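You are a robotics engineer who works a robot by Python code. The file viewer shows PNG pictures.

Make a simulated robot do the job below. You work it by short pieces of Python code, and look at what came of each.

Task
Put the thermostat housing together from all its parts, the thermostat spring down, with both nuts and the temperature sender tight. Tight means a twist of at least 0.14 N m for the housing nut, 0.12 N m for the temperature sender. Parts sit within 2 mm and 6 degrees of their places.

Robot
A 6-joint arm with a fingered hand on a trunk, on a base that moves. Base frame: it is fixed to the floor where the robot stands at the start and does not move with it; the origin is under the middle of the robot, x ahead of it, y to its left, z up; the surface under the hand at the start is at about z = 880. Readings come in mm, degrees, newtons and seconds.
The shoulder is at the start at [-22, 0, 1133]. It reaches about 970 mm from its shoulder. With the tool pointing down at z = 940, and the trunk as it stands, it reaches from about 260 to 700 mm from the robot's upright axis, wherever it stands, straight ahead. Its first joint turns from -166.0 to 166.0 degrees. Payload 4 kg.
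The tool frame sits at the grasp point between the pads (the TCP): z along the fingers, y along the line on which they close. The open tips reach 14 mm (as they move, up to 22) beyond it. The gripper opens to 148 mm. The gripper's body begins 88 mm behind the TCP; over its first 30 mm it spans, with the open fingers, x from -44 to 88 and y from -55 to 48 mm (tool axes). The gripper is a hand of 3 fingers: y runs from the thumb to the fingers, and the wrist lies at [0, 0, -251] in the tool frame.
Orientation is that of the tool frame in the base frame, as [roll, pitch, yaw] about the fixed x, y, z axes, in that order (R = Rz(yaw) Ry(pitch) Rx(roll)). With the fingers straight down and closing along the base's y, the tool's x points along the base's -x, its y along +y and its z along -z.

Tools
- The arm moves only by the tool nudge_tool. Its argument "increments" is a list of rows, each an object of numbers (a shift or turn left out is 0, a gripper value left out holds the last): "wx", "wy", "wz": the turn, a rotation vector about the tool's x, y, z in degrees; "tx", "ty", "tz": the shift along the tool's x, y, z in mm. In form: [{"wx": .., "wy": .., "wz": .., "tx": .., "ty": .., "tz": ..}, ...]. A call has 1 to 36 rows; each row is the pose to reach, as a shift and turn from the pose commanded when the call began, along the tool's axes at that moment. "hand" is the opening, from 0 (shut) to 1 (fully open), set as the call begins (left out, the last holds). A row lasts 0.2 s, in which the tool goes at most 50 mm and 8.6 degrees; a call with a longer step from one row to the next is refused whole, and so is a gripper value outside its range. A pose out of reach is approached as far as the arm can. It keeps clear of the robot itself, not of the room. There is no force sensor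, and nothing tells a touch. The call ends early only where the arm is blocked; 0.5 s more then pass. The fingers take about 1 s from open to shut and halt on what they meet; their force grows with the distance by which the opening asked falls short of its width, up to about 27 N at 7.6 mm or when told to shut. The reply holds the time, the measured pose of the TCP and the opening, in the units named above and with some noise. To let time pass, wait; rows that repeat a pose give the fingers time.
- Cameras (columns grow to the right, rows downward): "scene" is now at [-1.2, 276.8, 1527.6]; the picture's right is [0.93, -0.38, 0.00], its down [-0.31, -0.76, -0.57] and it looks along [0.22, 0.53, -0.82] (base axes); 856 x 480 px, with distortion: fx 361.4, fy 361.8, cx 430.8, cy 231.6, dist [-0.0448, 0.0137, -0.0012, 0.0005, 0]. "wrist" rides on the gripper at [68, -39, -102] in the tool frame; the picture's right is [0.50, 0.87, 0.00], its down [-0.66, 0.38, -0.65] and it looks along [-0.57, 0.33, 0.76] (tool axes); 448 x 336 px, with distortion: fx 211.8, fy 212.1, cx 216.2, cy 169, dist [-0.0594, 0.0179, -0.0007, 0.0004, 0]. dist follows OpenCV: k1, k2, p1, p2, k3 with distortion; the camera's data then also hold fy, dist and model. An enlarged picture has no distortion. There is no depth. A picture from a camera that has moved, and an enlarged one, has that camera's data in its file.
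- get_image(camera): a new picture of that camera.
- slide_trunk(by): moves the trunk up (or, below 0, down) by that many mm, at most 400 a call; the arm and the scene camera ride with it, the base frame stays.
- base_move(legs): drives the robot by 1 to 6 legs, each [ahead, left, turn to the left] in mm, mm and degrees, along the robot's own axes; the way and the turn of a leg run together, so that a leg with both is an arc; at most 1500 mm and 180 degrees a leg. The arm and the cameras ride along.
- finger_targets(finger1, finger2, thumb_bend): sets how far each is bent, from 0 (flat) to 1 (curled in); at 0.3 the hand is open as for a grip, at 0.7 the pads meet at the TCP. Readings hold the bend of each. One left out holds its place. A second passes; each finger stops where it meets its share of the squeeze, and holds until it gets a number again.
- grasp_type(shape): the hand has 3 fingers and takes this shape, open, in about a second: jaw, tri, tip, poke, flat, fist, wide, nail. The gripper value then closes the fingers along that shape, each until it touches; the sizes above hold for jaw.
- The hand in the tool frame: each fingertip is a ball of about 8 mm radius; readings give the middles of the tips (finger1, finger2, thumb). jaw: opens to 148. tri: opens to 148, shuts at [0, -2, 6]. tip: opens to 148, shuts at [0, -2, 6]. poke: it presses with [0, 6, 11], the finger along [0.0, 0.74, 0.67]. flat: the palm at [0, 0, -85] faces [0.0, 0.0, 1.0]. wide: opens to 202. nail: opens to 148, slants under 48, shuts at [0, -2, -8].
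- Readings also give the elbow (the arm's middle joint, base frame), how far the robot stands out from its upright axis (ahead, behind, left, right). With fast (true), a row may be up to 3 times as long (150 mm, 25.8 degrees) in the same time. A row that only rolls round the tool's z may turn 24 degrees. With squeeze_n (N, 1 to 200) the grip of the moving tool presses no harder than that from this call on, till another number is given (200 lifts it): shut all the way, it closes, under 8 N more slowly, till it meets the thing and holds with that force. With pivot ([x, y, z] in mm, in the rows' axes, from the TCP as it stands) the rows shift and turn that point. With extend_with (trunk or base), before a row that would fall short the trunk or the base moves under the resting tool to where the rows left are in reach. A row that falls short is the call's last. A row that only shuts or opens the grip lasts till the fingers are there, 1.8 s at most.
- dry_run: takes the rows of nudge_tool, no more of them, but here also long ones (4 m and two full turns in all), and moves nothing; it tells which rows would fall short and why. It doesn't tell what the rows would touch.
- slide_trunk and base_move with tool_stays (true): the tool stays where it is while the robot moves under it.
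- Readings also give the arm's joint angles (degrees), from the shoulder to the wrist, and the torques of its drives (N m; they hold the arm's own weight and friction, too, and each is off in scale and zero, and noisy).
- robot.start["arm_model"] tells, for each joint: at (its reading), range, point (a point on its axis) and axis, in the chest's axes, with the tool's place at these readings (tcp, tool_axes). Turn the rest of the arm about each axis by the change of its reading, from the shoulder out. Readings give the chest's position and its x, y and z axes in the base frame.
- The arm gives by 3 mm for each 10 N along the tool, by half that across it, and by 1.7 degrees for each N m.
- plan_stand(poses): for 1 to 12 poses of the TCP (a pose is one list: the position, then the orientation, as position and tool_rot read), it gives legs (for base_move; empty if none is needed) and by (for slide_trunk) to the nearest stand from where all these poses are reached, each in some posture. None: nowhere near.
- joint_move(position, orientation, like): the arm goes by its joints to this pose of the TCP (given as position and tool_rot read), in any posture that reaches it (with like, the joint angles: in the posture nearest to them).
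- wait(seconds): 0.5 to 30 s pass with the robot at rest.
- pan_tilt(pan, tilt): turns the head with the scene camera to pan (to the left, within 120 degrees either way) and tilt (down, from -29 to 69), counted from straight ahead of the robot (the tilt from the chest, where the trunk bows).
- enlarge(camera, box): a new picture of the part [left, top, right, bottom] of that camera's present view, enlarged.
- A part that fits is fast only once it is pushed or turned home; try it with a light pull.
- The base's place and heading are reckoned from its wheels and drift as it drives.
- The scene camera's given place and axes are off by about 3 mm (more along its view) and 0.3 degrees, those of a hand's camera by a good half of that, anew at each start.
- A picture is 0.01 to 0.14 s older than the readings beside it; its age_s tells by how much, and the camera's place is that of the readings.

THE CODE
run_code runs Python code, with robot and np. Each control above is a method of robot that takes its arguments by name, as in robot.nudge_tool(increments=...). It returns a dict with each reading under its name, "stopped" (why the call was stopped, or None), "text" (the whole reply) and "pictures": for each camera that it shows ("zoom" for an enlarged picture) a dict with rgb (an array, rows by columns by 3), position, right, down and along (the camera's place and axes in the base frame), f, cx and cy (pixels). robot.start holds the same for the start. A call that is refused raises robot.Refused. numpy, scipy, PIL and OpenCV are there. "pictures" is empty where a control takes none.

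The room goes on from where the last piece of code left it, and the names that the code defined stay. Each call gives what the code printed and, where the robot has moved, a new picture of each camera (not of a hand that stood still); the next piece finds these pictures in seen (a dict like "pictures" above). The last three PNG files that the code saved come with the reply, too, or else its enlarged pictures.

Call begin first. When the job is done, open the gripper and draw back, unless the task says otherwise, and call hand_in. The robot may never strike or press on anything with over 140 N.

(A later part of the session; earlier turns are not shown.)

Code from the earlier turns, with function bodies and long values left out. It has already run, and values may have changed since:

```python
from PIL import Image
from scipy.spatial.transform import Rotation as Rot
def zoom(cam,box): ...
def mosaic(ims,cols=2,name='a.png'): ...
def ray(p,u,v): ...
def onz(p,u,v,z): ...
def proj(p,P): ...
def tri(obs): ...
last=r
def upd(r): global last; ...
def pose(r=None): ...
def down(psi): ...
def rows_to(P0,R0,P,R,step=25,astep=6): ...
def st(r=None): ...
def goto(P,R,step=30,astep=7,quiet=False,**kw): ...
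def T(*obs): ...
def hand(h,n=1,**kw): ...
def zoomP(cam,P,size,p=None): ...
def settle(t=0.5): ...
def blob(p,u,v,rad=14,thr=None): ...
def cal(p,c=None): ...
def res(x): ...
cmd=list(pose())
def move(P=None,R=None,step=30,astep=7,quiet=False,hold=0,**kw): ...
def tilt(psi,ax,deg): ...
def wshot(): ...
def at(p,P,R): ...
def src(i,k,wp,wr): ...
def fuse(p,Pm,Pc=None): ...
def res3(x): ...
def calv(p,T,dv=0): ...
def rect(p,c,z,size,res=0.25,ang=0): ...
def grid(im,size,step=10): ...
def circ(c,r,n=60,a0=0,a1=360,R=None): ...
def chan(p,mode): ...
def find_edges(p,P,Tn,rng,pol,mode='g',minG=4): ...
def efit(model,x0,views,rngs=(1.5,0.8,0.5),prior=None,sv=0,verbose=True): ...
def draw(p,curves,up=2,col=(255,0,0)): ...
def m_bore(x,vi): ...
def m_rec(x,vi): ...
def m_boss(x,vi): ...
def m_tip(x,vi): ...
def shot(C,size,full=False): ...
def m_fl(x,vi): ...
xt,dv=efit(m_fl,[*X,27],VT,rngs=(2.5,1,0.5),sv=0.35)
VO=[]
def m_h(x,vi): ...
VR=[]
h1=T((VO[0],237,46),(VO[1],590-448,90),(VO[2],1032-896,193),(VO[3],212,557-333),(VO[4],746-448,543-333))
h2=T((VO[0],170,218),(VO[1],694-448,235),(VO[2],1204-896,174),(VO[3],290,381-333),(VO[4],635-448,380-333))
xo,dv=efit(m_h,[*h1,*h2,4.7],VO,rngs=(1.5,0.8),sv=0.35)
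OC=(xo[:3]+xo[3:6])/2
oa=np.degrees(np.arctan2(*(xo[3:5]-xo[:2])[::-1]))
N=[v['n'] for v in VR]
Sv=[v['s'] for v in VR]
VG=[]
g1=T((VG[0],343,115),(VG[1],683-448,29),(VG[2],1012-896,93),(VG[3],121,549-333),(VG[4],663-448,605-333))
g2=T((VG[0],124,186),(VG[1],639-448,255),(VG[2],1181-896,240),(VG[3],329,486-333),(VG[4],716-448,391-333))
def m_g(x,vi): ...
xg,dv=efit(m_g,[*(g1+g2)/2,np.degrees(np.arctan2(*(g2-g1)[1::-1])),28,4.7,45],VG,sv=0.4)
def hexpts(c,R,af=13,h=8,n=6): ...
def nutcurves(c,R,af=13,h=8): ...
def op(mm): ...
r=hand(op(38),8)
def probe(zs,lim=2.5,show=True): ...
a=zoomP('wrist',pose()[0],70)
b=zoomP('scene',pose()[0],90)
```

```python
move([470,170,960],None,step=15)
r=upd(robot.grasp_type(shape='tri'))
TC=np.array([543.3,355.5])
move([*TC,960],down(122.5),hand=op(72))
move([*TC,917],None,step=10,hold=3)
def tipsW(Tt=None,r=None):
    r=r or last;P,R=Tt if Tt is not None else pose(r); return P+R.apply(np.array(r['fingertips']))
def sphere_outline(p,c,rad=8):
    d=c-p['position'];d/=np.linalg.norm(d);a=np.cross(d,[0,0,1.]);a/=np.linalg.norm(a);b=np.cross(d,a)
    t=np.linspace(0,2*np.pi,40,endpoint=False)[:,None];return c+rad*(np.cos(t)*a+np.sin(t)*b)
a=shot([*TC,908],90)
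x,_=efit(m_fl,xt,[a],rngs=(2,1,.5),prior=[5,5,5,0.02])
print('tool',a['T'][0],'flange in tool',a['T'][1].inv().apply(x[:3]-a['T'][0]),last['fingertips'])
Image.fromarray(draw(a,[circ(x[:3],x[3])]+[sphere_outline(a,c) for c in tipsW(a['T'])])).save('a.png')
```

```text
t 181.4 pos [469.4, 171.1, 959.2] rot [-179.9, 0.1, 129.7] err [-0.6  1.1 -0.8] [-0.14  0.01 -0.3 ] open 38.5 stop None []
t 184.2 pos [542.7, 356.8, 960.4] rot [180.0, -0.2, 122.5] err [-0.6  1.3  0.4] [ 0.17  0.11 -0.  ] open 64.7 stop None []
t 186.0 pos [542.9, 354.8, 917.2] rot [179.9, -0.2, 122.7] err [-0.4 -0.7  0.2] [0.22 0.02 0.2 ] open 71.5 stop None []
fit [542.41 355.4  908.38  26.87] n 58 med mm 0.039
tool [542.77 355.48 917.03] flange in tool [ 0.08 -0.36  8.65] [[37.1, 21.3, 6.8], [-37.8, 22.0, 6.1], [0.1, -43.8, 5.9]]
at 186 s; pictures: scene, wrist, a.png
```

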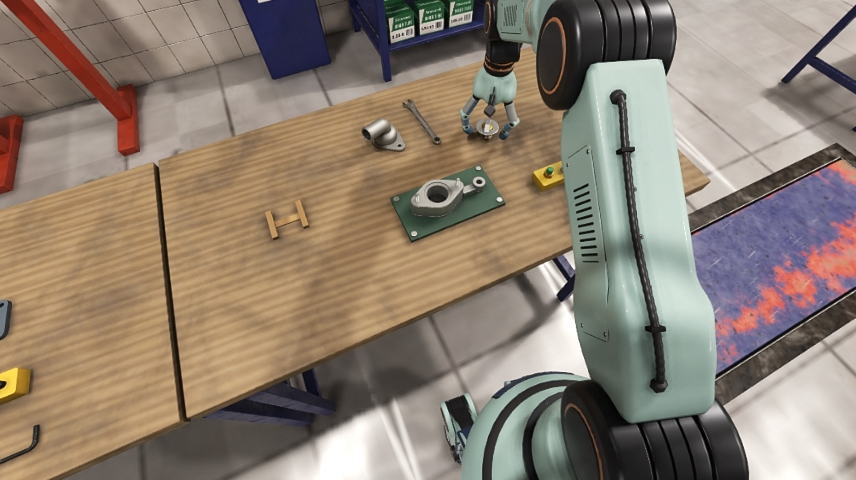

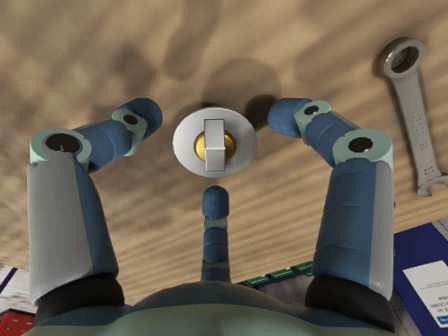

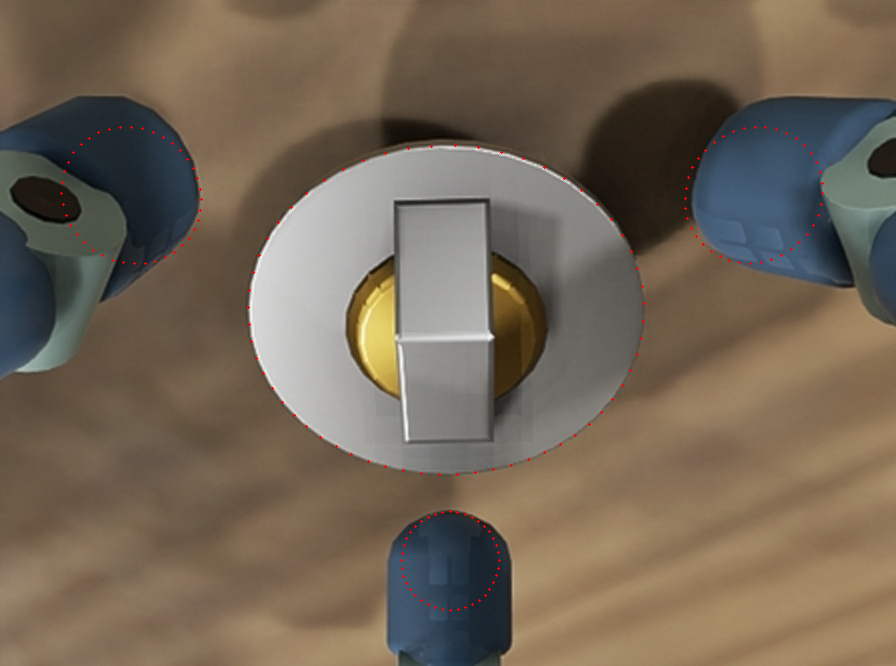

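```python
move([*TC,915.8],None,hold=1)
r=hand(op(60),5);print(r['opening'],r['fingertips'])
r=hand(0,10,squeeze_n=6);print(r['opening'],r['fingertips'],r['time_s'])
r=settle();print(r['opening'],r['fingertips'])
def m_fl2(x,vi): return [(*circ(x[:3],26.87,R=Rot.from_rotvec([x[3],x[4],0],degrees=True)),0,'g')]
def therm_in_tool(x0):
    a=shot(x0[:3],90)
    x,_=efit(m_fl2,x0,[a],rngs=(2,1,.5),prior=[5,5,5,5,5])
    print('tool',a['T'][0],'flange in tool',a['T'][1].inv().apply(x[:3]-a['T'][0]))
    return a,x
a,x=therm_in_tool([*TC,908.3,0,0]);im1=draw(a,m_fl2(x,0))
move([*TC,926],None,step=3,hold=2)
a,x=therm_in_tool([*TC,918.3,0,0]);im2=draw(a,m_fl2(x,0))
mosaic([im1,im2],2,'a.png');print(last['opening'],last['fingertips'])
```

```text
t 186.5 pos [543.5, 356.3, 916.0] rot [179.9, -0.2, 122.7] err [0.2 0.8 0.2] [0.22 0.02 0.2 ] open 71.5 stop None []
60.5 [[33.0, 19.2, 6.2], [-32.9, 18.7, 5.5], [-0.4, -38.1, 5.5]]
49.2 [[27.7, 16.5, 4.7], [-28.7, 15.6, 5.9], [0.1, -32.5, 6.2]] 190.9
49.2 [[27.7, 16.5, 4.7], [-28.7, 15.6, 5.9], [0.1, -32.5, 6.2]]
fit [543.38 356.28 907.21  -0.67   0.06] n 48 med mm 0.036
tool [542.91 355.92 916.24] flange in tool [0.01 0.58 9.02]
t 192.7 pos [543.9, 356.0, 925.1] rot [179.9, -0.2, 122.7] err [ 0.6  0.5 -0.9] [0.22 0.02 0.2 ] open 43.8 stop None []
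fit [544.89 353.64 915.81  -0.35  -3.96] n 13 med mm 0.084
tool [543.05 355.4  925.05] flange in tool [-2.51  0.58  9.23]
43.8 [[24.7, 13.2, 4.3], [-24.4, 12.4, 5.5], [0.3, -25.1, 4.0]]
at 193 s; pictures: scene, wrist, a.png
```

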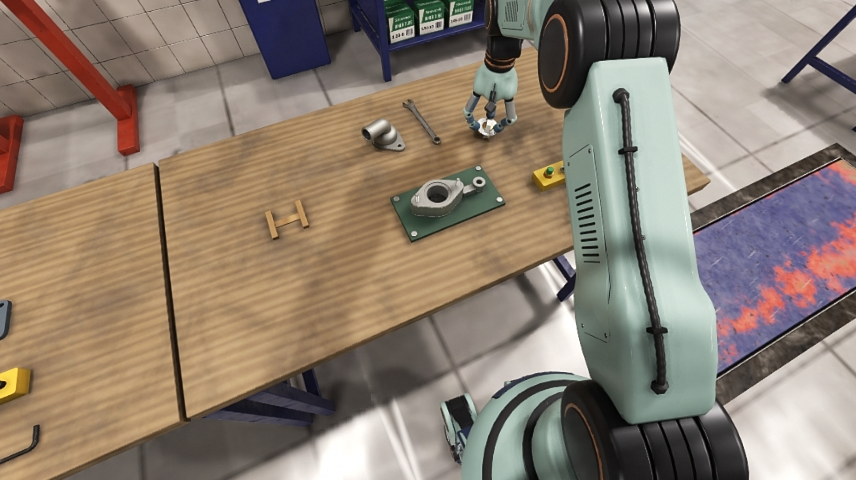

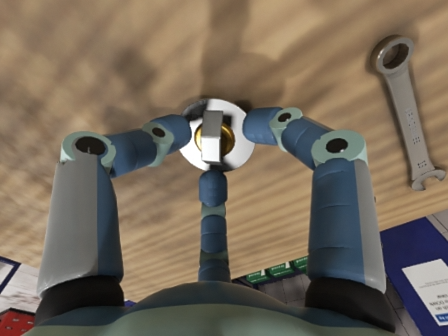

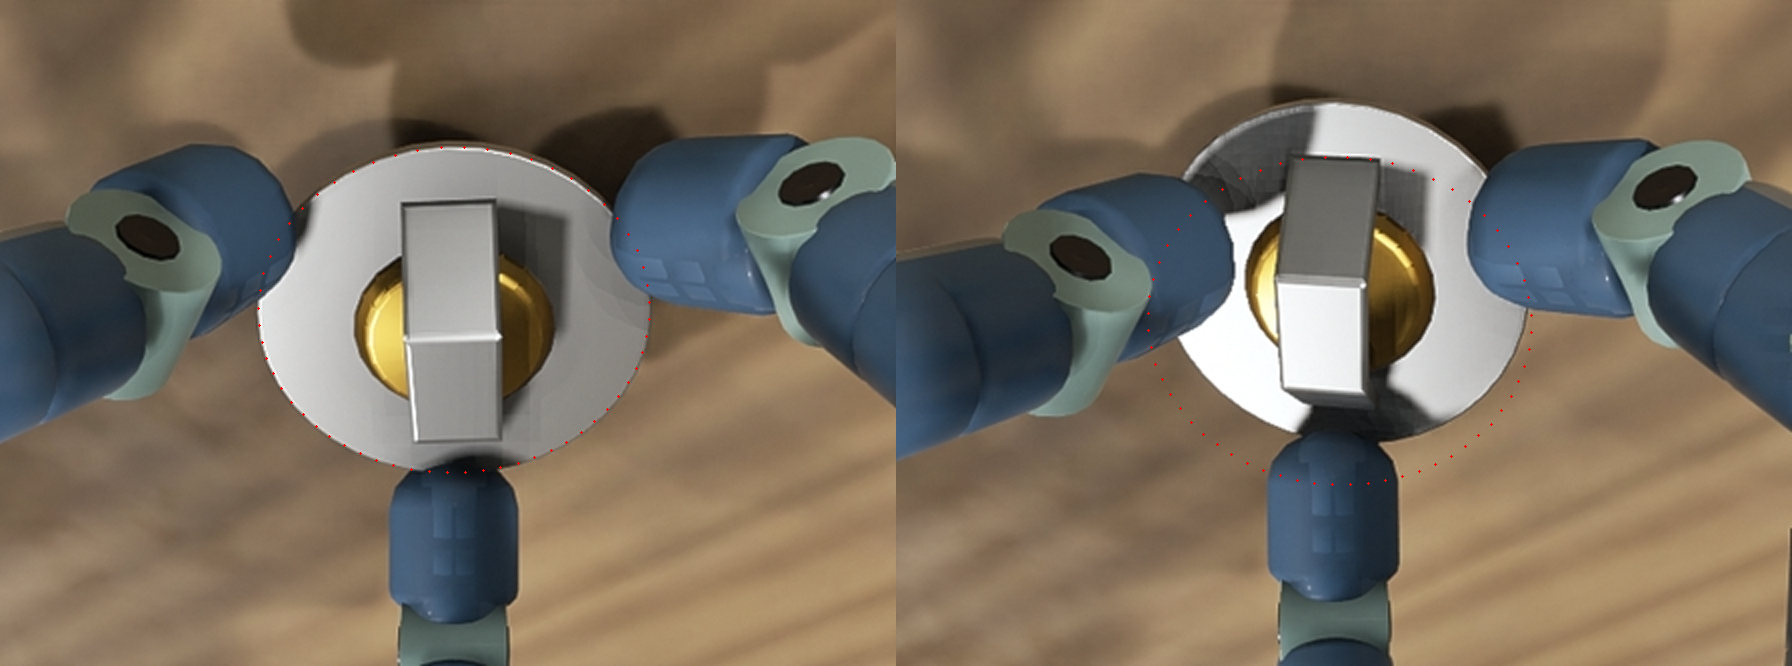

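```python
r=hand(op(72),6);print(r['opening'],r['fingertips'])
a,x=therm_in_tool([*TC,908.3,0,0]);im1=draw(a,m_fl2(x,0))
x1,_=efit(m_fl,xt,[a],rngs=(3,1,.5),prior=[5,5,5,0.02])
b=zoomP('scene',[*TC,905],90)
mosaic([im1,b['rgb']],2,'a.png')
```

```text
72.2 [[38.0, 21.8, 6.0], [-37.9, 22.2, 5.8], [0.7, -44.0, 6.4]]
fit [546.39 358.49 907.58  -0.35   0.59] n 60 med mm 0.036
tool [543.05 355.4  925.22] flange in tool [ 0.73  4.43 17.65]
fit [546.34 358.49 907.86  26.87] n 60 med mm 0.033
at 197 s; pictures: scene, wrist, a.png
```

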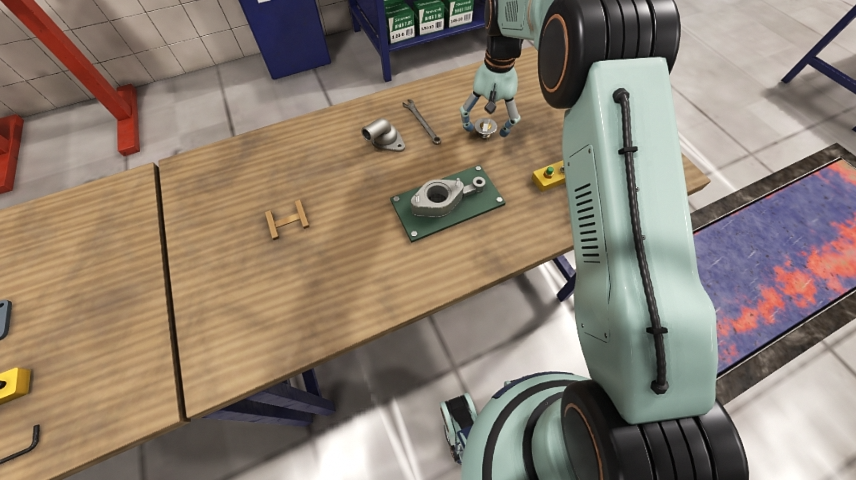

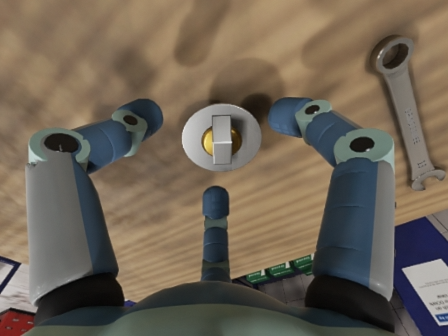

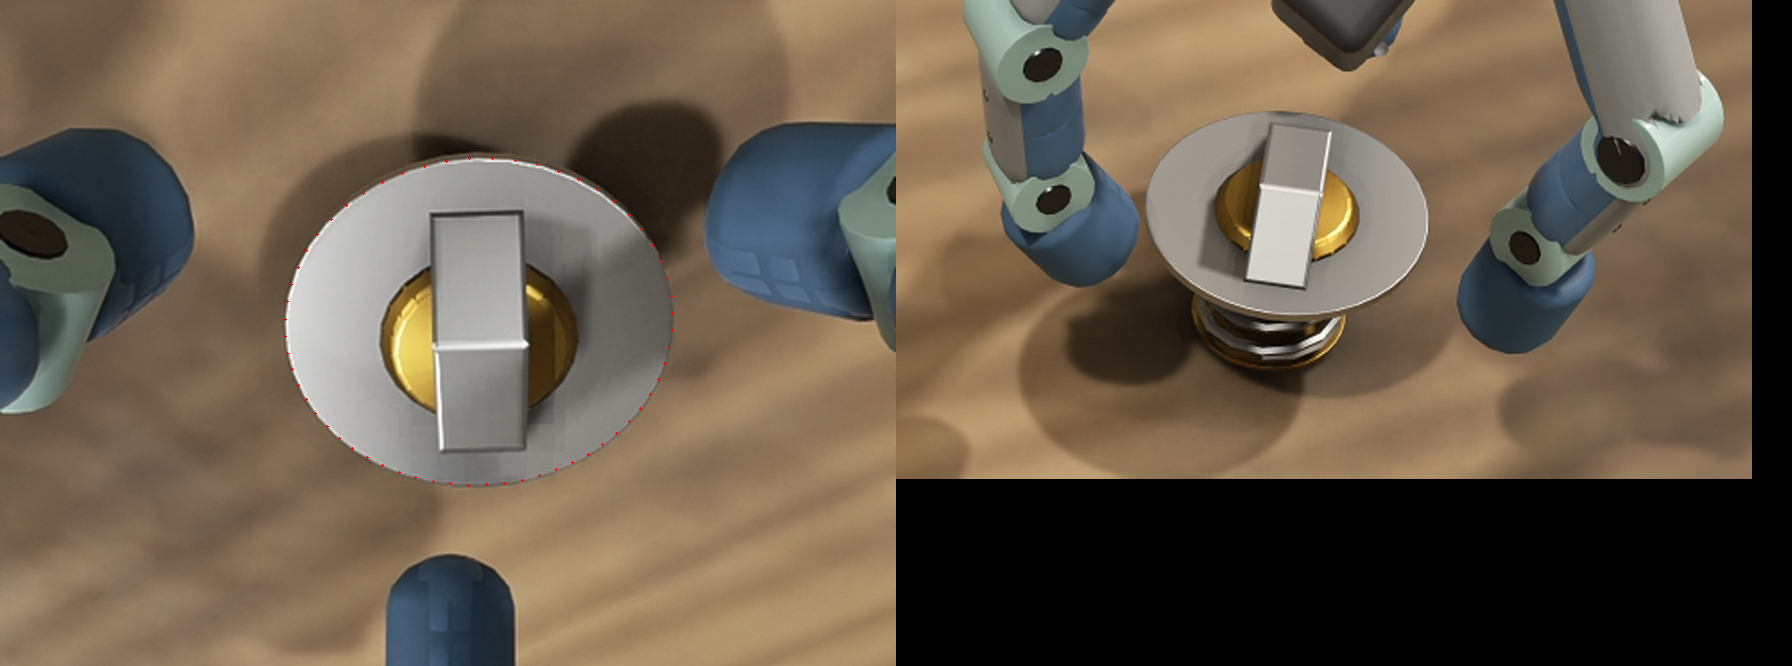

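```python
TC=np.array([546.4,358.4])
move([*TC,925],None);move([*TC,911.5],None,step=5,hold=2)
a,x=therm_in_tool([*TC,908,0,0])
r=hand(op(60),5);print(r['opening'],r['fingertips'])
r=hand(0,10,squeeze_n=6);print(r['opening'],r['fingertips'],r['time_s'])
r=settle(1);print(r['opening'],r['fingertips'])
a,x=therm_in_tool([*TC,908,0,0]);im1=draw(a,m_fl2(x,0))
b=zoomP('scene',[*TC,905],90)
mosaic([im1,b['rgb']],2,'a.png')
```

```text
t 197.6 pos [546.6, 358.0, 923.6] rot [179.9, -0.2, 122.7] err [ 0.2 -0.4 -1.4] [0.22 0.02 0.2 ] open 72.2 stop None []
t 198.6 pos [545.8, 358.3, 910.9] rot [179.9, -0.2, 122.7] err [-0.6 -0.1 -0.6] [0.22 0.02 0.2 ] open 72.3 stop None []
fit [546.99 358.5  907.28  -0.37   0.17] n 60 med mm 0.043
tool [546.08 358.55 910.75] flange in tool [-0.55  0.73  3.47]
61.1 [[33.4, 18.8, 5.6], [-32.4, 19.0, 4.7], [0.0, -38.3, 6.3]]
38.3 [[20.0, 11.0, 3.8], [-20.9, 11.6, 4.0], [-0.4, -25.5, 4.9]] 203.0
38.3 [[20.0, 11.0, 3.8], [-20.9, 11.6, 4.0], [-0.4, -25.5, 4.9]]
fit [546.65 358.63 908.11   0.82  -1.61] n 11 med mm 0.049
tool [546.11 358.55 910.68] flange in tool [-0.23  0.49  2.57]
at 204 s; pictures: scene, wrist, a.png
```

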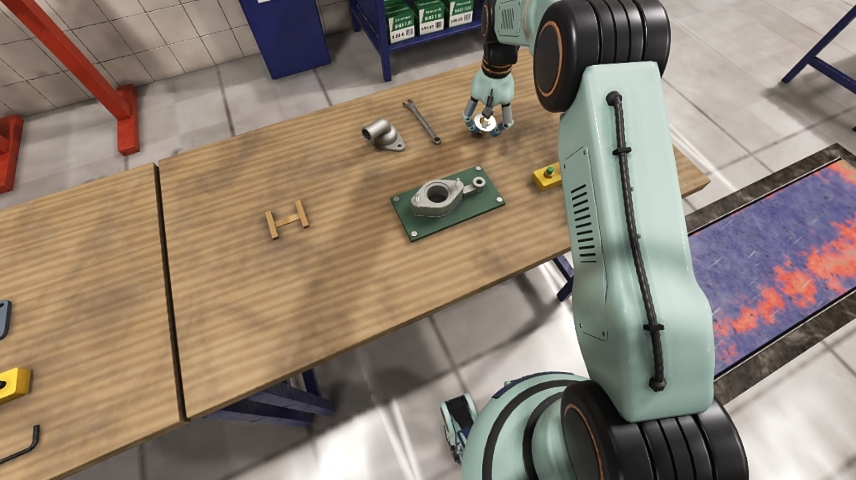

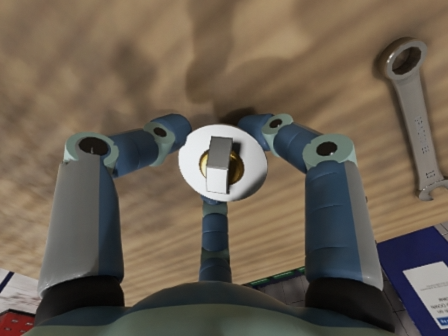

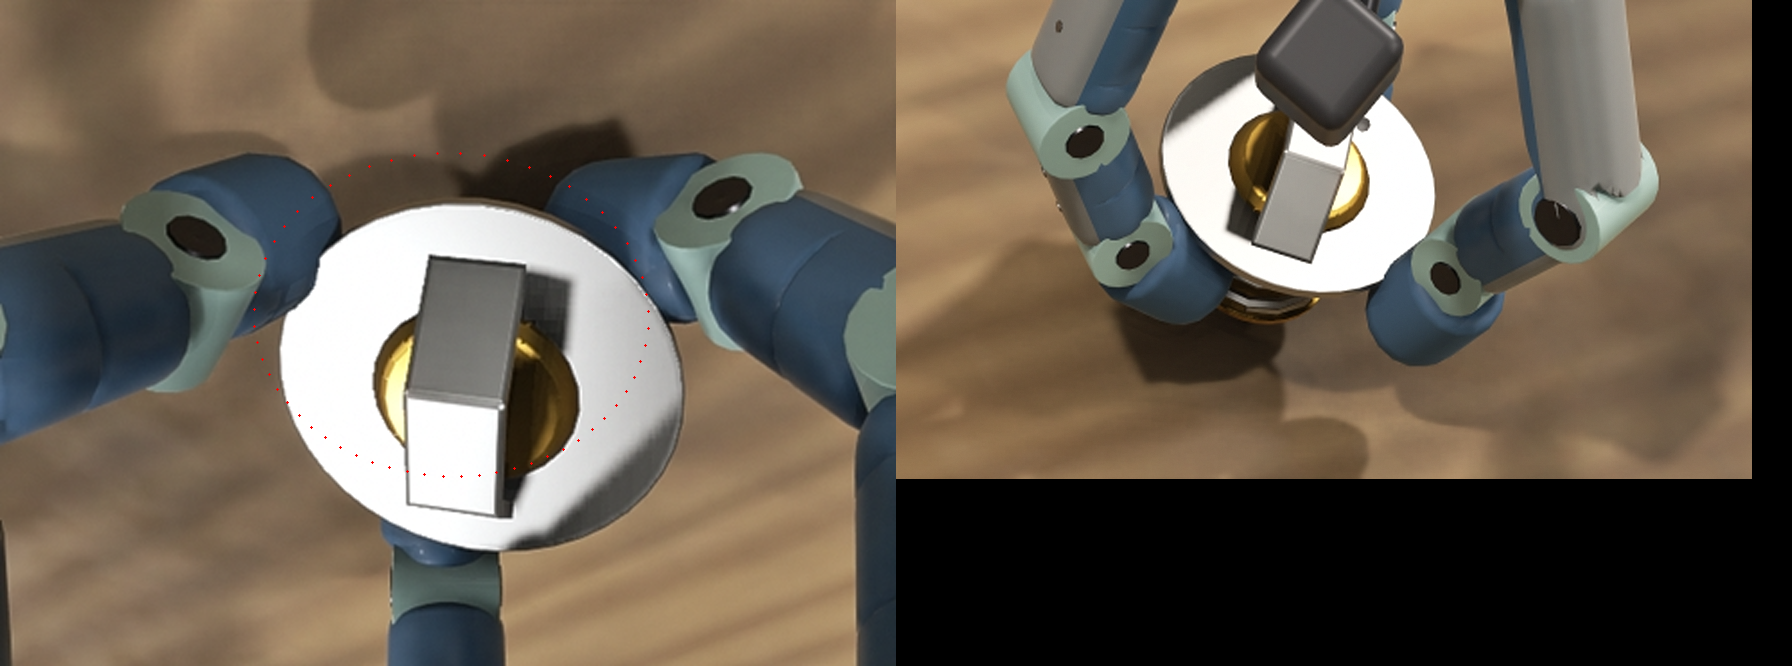

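```python
move([*TC,905],None,step=2,hold=1)
r=hand(op(42),4);print(r['opening'],r['fingertips'])
move([*TC,899],None,step=2,hold=1)
a=shot([*TC,908],90)
r=hand(op(47),4);print(r['opening'],r['fingertips'])
r=hand(op(53),4);print(r['opening'],r['fingertips'])
r=hand(op(66),4);print(r['opening'],r['fingertips'])
move([*TC,912.5],None,step=4,hold=2)
a2=shot([*TC,908],90)
x1,_=efit(m_fl,[*TC,908,26.87],[a2],rngs=(4,2,1,.5),prior=[5,5,5,0.02]);print('in tool',a2['T'][1].inv().apply(x1[:3]-a2['T'][0]))
mosaic([draw(a,[]),draw(a2,m_fl(x1,0))],2,'a.png')
```

```text
t 205.2 pos [545.4, 358.6, 904.5] rot [179.9, -0.2, 122.7] err [-1.   0.2 -0.5] [0.22 0.02 0.2 ] open 38.7 stop None []
41.8 [[20.4, 11.9, 5.6], [-22.5, 12.6, 3.6], [0.0, -26.8, 3.5]]
t 207.3 pos [545.5, 358.3, 899.3] rot [179.9, -0.2, 122.7] err [-0.9 -0.1  0.3] [0.22 0.02 0.2 ] open 41.1 stop None []
44.6 [[23.2, 12.7, 5.0], [-25.0, 13.5, 5.6], [-0.9, -28.2, 4.2]]
52.5 [[30.2, 16.9, 6.6], [-29.0, 17.3, 6.4], [-0.7, -34.0, 5.8]]
65.3 [[34.7, 19.8, 6.6], [-35.0, 19.7, 5.7], [0.5, -41.2, 6.0]]
t 212.3 pos [545.6, 358.7, 911.5] rot [179.9, -0.2, 122.7] err [-0.8  0.3 -1. ] [0.22 0.02 0.2 ] open 65.3 stop None []
fit [546.26 359.55 909.19  26.87] n 6 med mm 0.019
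in tool [0.99 0.78 2.49]
at 212 s; pictures: scene, wrist, a.png
```

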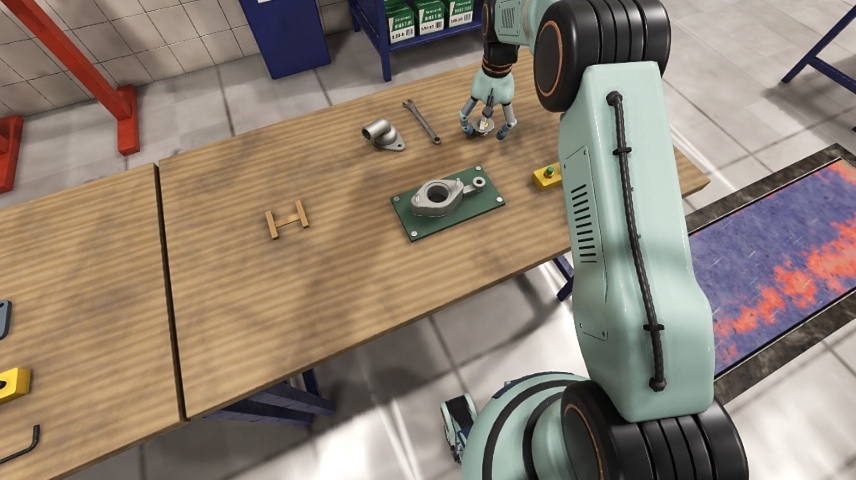

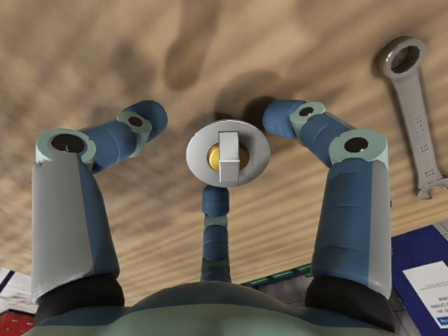

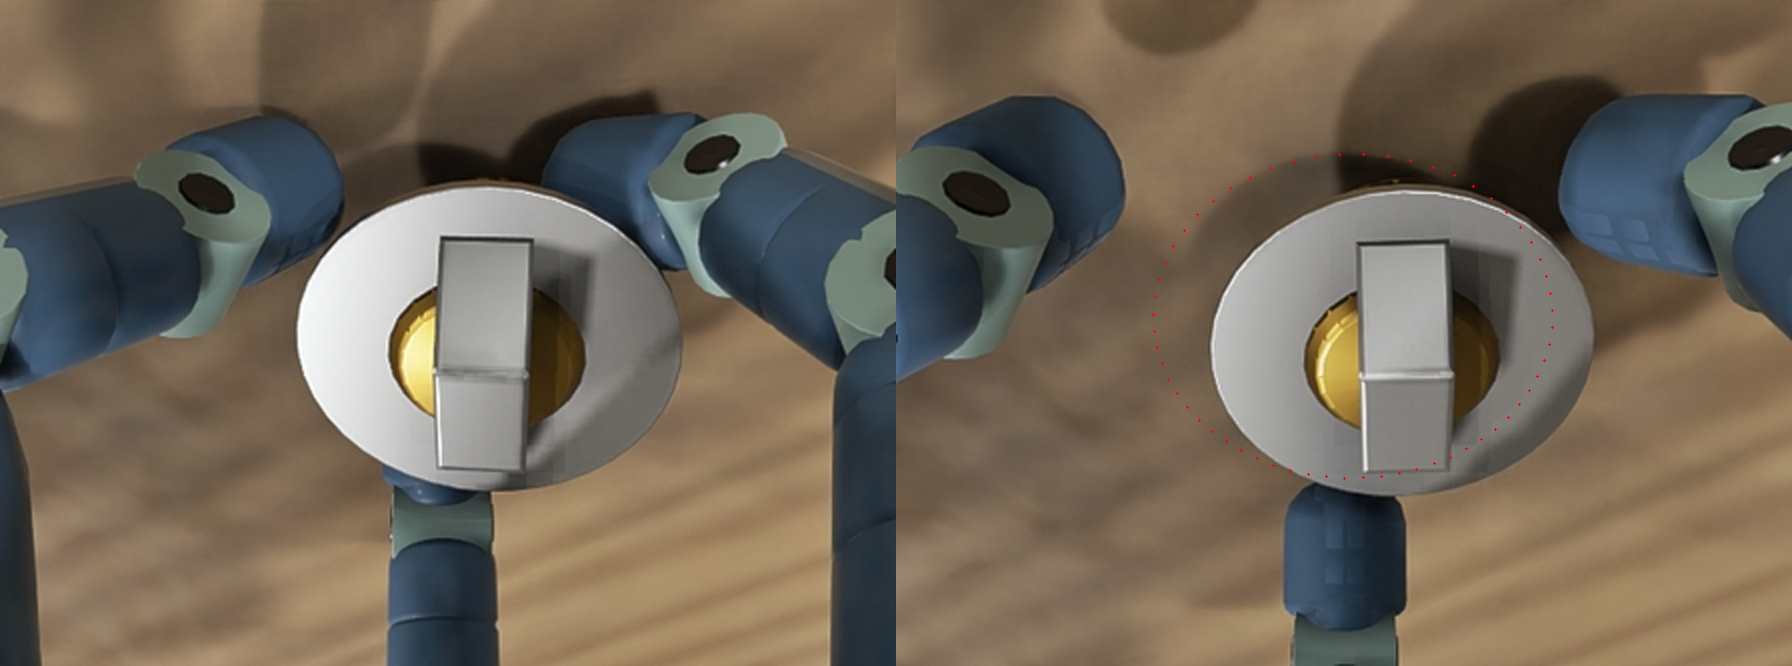

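```python
X=onz(a2,(1402-896)/2,342/2,908)
x1,_=efit(m_fl,[*X,26.87],[a2],rngs=(3,2,1,.5),prior=[5,5,5,0.02]);print('in tool',a2['T'][1].inv().apply(x1[:3]-a2['T'][0]))
TC=x1[:2]+(cmd[0][:2]-a2['T'][0][:2])
move([*TC,912.5],None,step=3,hold=2)
a2=shot([*TC,908],90)
x1,_=efit(m_fl,x1,[a2],rngs=(2,1,.5),prior=[5,5,5,0.02]);print('in tool',a2['T'][1].inv().apply(x1[:3]-a2['T'][0]))
r=hand(op(58),5);print(r['opening'],r['fingertips'])
a3=shot([*TC,908],90)
mosaic([draw(a2,m_fl(x1,0)),draw(a3,m_fl(x1,0))],2,'a.png')
```

```text
fit [554.42 363.03 907.56  26.87] n 58 med mm 0.029
in tool [-0.48  9.53  4.14]
t 213.6 pos [554.0, 361.9, 912.0] rot [179.9, -0.2, 122.7] err [-0.7  -1.24 -0.5 ] [0.22 0.02 0.2 ] open 65.3 stop None []
fit [553.9  362.89 907.55  26.87] n 59 med mm 0.048
in tool [0.54 0.15 4.52]
58.4 [[32.3, 18.9, 6.1], [-31.9, 17.4, 6.0], [0.6, -36.5, 5.7]]
at 215 s; pictures: scene, wrist, a.png
```

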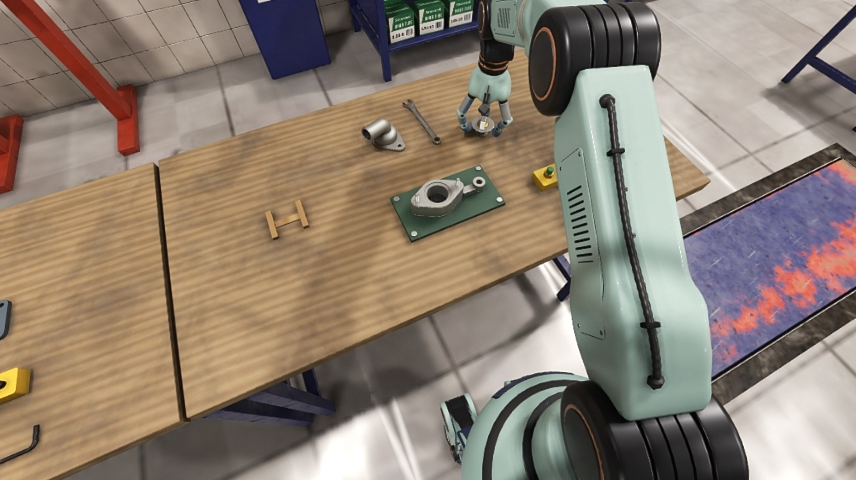

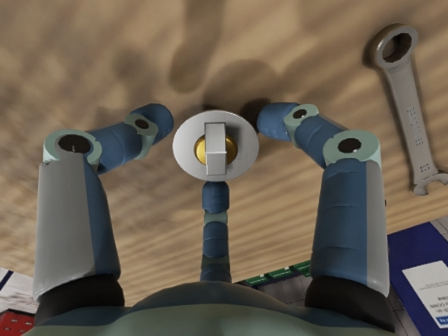

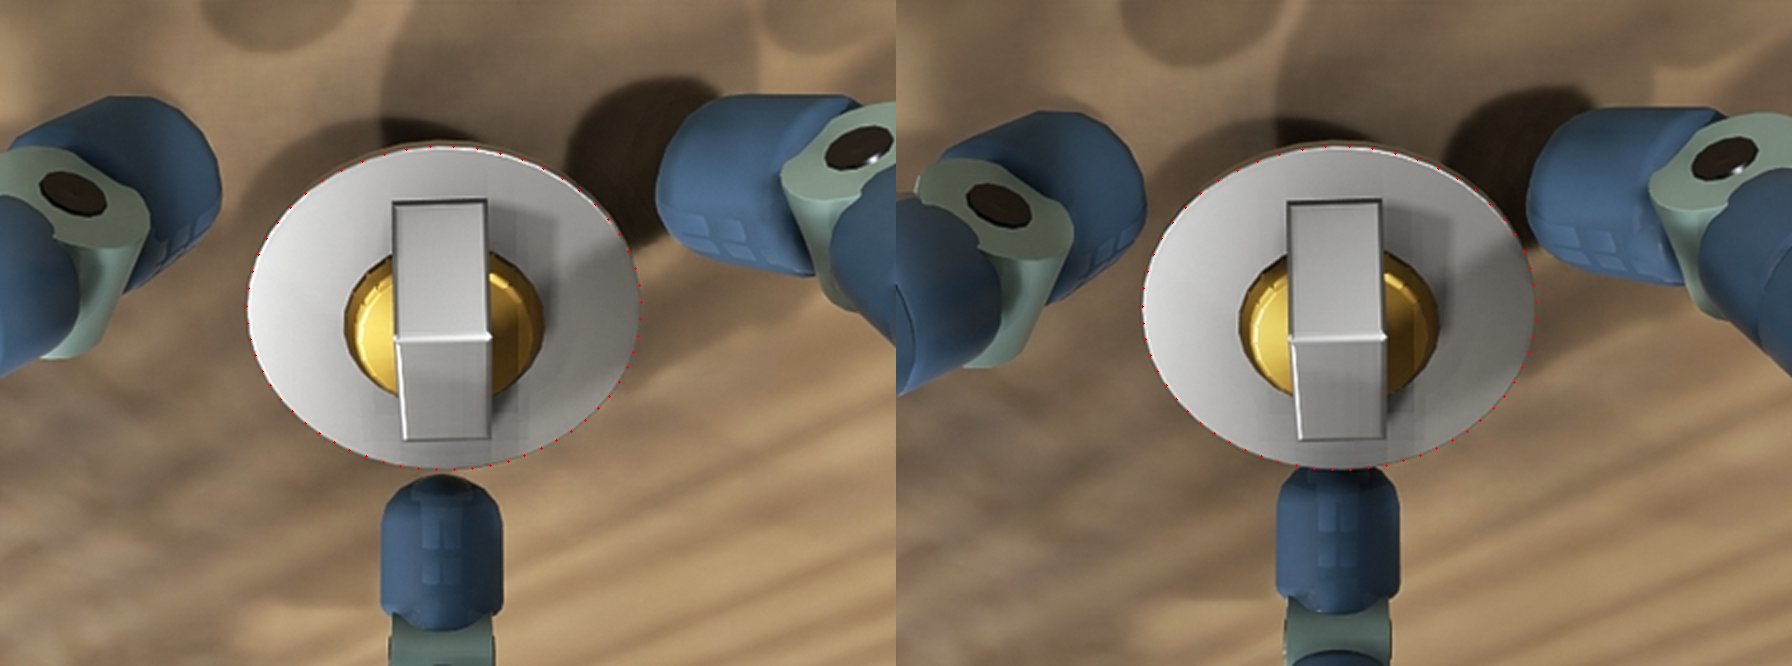

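```python
r=hand(op(50.5),6,squeeze_n=7);print(r['opening'],r['fingertips'])
r=settle(1);print(r['opening'],r['fingertips'])
a,x=therm_in_tool([*x1[:3],0,0]);im1=draw(a,m_fl2(x,0))
move([*TC,918.5],None,step=1.5,hold=2);r=settle(1)
a,x=therm_in_tool(x+[0,0,5,0,0]);im2=draw(a,m_fl2(x,0))
mosaic([im1,im2],2,'a.png');print(last['opening'],last['fingertips'])
```

```text
48.7 [[25.4, 13.6, 4.7], [-24.6, 14.3, 5.1], [0.6, -31.3, 4.8]]
49.8 [[28.5, 15.8, 6.7], [-27.6, 15.8, 6.6], [0.1, -32.9, 5.5]]
fit [553.7  362.11 907.17   0.9    1.22] n 20 med mm 0.138
tool [554.15 362.4  912.07] flange in tool [-0.03 -0.54  4.9 ]
t 219.5 pos [554.5, 363.4, 917.6] rot [179.9, -0.2, 122.7] err [-0.2   0.26 -0.9 ] [0.22 0.02 0.2 ] open 51.0 stop None []
fit [557.01 361.   907.9   -2.61  -4.17] n 26 med mm 0.092
tool [554.82 363.16 917.42] flange in tool [-3.02  0.66  9.52]
51.0 [[29.4, 15.9, 6.3], [-28.7, 15.9, 6.0], [0.1, -32.9, 5.5]]
at 221 s; pictures: scene, wrist, a.png
```

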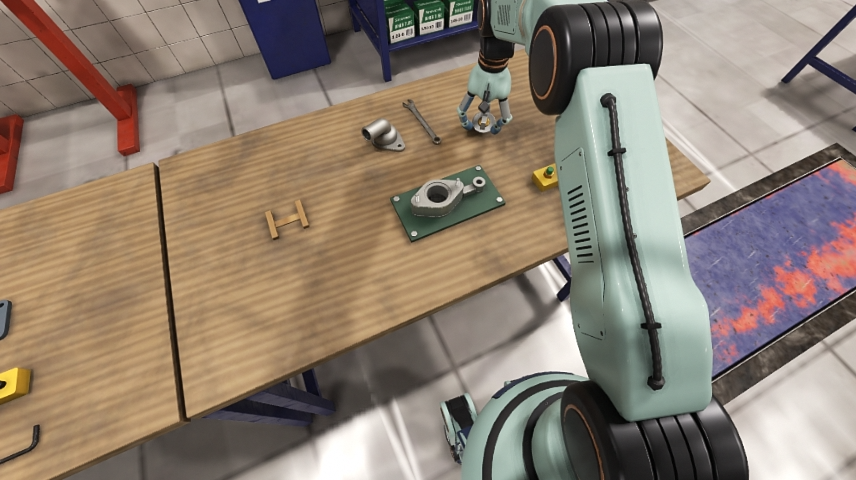

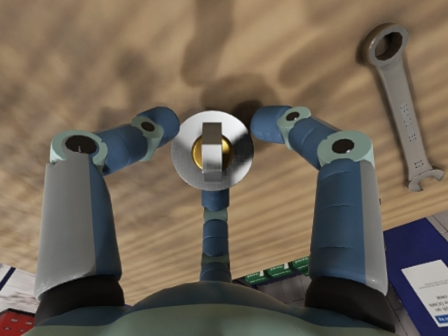

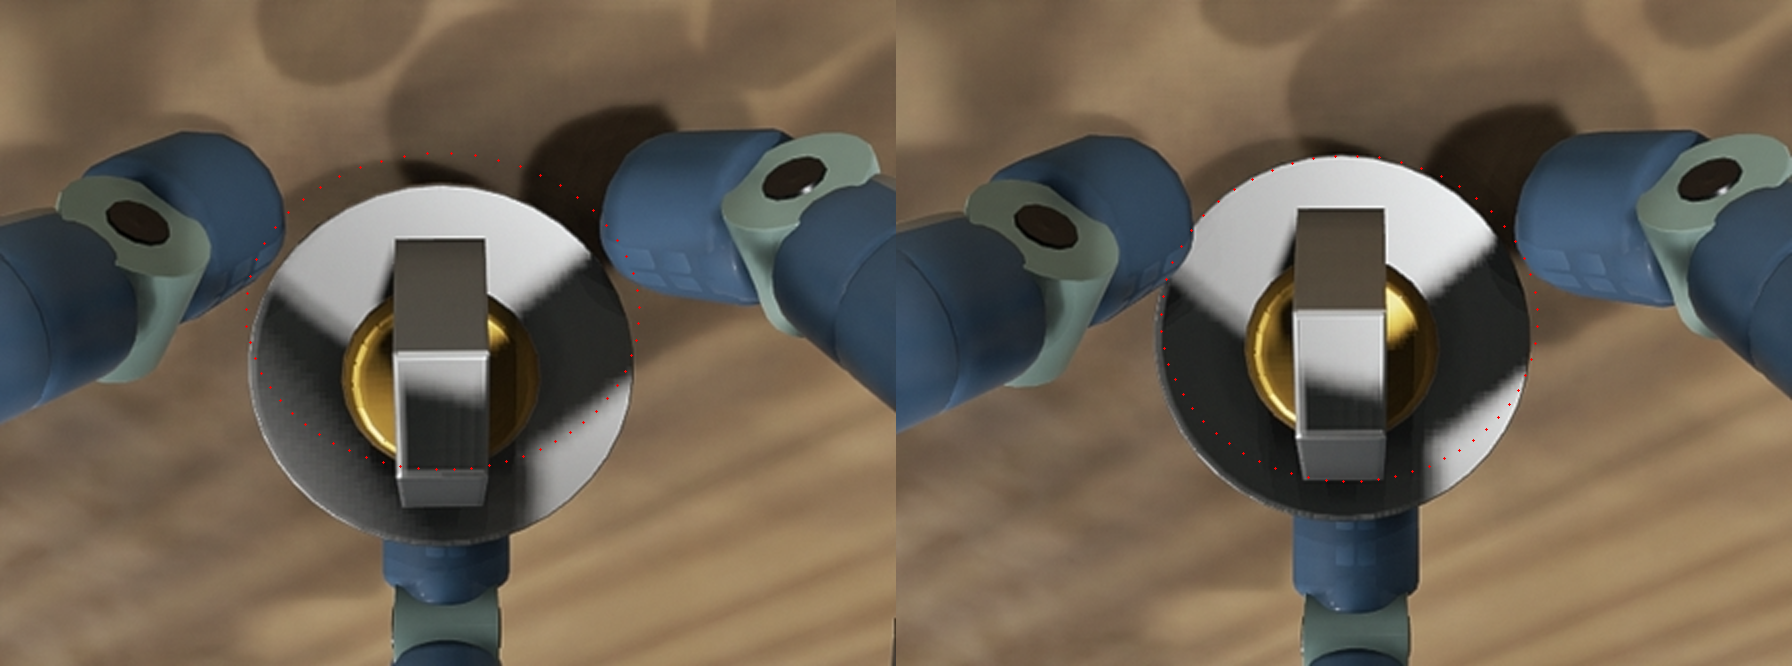

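```python
move([*TC,915],None,step=1.5,hold=1)
for o in (54.5,58,62,68):
    r=hand(op(o),4);print(r['opening'],r['fingertips'])
settle(1)
a2=shot([*TC,908],100)
Image.fromarray(draw(a2,[circ([*TC,907.5],26.9)])).save('a.png')
```

```text
t 221.4 pos [554.6, 362.8, 914.5] rot [179.9, -0.2, 122.7] err [-0.1  -0.34 -0.5 ] [0.22 0.02 0.2 ] open 51.0 stop None []
55.1 [[30.9, 16.7, 6.2], [-31.3, 17.8, 6.1], [0.2, -35.5, 5.5]]
57.9 [[31.8, 18.4, 5.6], [-31.4, 18.4, 6.6], [-0.2, -36.8, 5.9]]
62.0 [[33.2, 19.5, 5.7], [-33.9, 19.2, 5.9], [0.2, -39.5, 6.0]]
67.8 [[36.2, 21.5, 5.3], [-36.2, 21.3, 6.5], [0.6, -42.5, 6.2]]
at 227 s; pictures: scene, wrist, a.png
```

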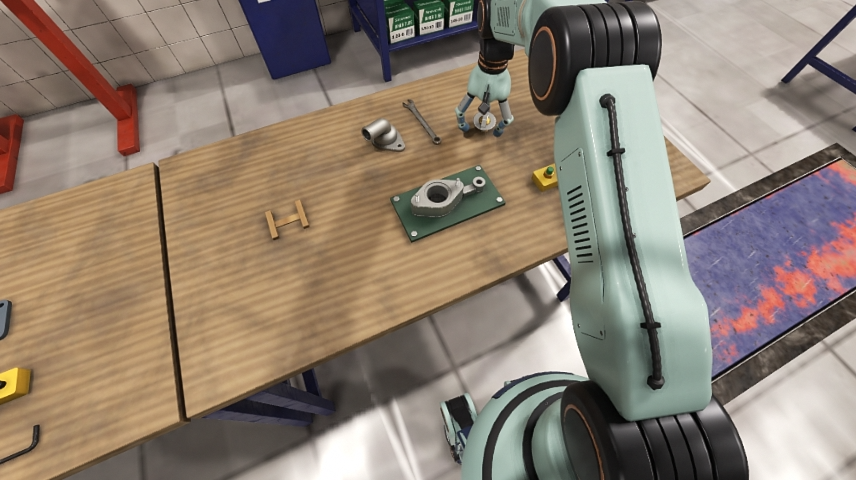

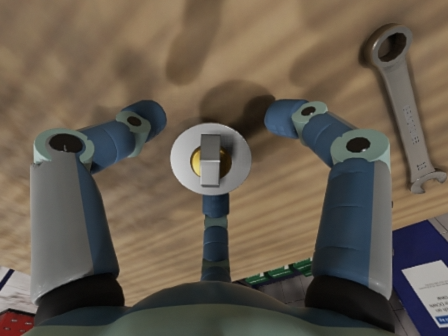

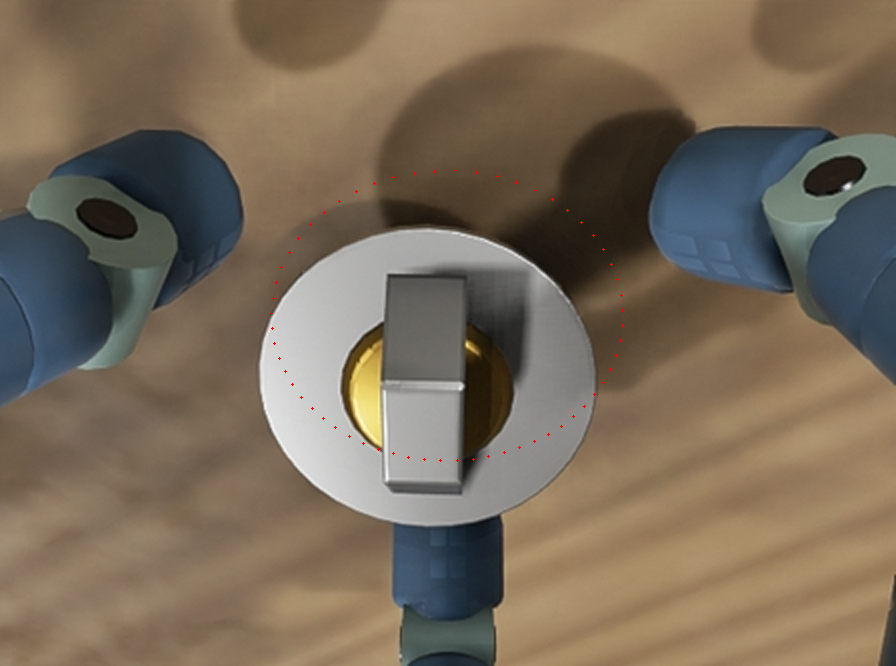

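```python
move([*TC,898],None,step=1.5,hold=2);settle(1)
a2=shot([*TC,908],100)
Image.fromarray(draw(a2,[circ([*TC,907.5],26.9)])).save('a.png')
```

```text
t 229.7 pos [554.5, 363.5, 896.1] rot [179.9, -0.2, 122.7] err [-0.2   0.36 -1.9 ] [0.22 0.02 0.2 ] open 67.9 stop None []
at 231 s; pictures: scene, wrist, a.png
```

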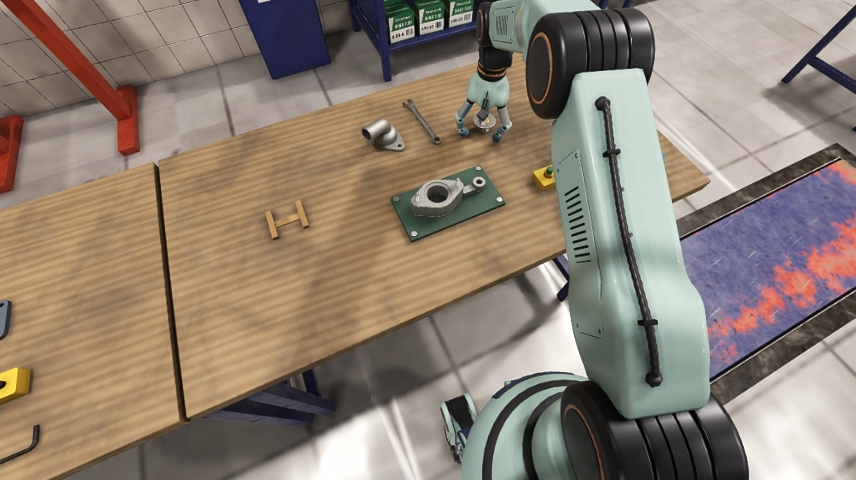

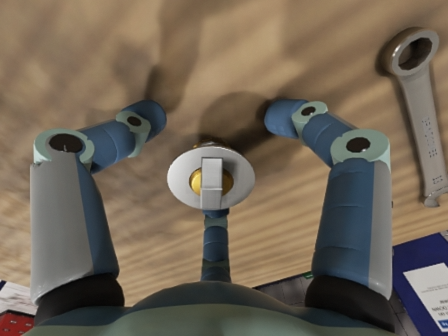

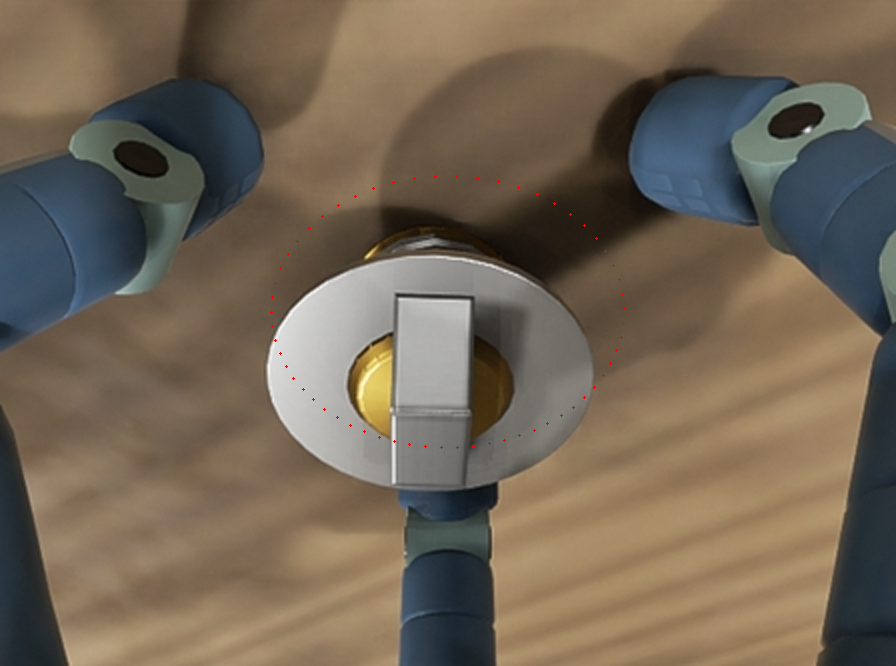

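```python
X=onz(a2,430/2,372/2,907.5)
x1,_=efit(m_fl,[*X,26.87],[a2],rngs=(3,2,1,.5),prior=[5,5,5,0.02]);d=a2['T'][1].inv().apply(x1[:3]-a2['T'][0]);print('in tool',d)
TC=x1[:2]+(cmd[0][:2]-a2['T'][0][:2])
move([*TC,898],None,step=3,hold=2)
r=hand(op(58),4);r=hand(op(48),6);print(r['opening'],r['fingertips'])
a2=shot([*TC,908],90)
x1,_=efit(m_fl,x1,[a2],rngs=(2,1,.5),prior=[5,5,5,0.02]);print('in tool',a2['T'][1].inv().apply(x1[:3]-a2['T'][0]))
move([*TC,915],None,step=1,hold=2);settle(1)
a3,x=therm_in_tool([*x1[:2],915,0,0]);print(last['opening'],last['fingertips'])
mosaic([draw(a2,m_fl(x1,0)),draw(a3,m_fl2(x,0))],2,'a.png')
```

```text
fit [564.8  354.61 907.05  26.87] n 57 med mm 0.044
in tool [-12.61   4.17 -10.16]
t 232.2 pos [564.6, 354.9, 896.8] rot [179.9, -0.2, 122.6] err [-0.41  0.18 -1.2 ] [0.22 0.02 0.1 ] open 67.9 stop None []
46.9 [[27.9, 16.1, 6.2], [-27.2, 15.6, 6.2], [-0.2, -32.3, 5.7]]
fit [564.73 354.51 907.79  26.87] n 53 med mm 0.048
in tool [ -0.3    0.62 -10.04]
t 239.1 pos [564.1, 354.7, 913.1] rot [179.9, -0.2, 122.6] err [-0.91 -0.02 -1.9 ] [0.22 0.02 0.1 ] open 47.0 stop None []
fit [565.19 354.87 914.14  -0.7   -1.54] n 57 med mm 0.044
tool [564.26 354.41 914.  ] flange in tool [-0.11  1.03 -0.13]
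47.0 [[27.9, 16.1, 6.2], [-28.6, 15.3, 6.6], [-0.2, -32.3, 5.7]]
at 240 s; pictures: scene, wrist, a.png
```

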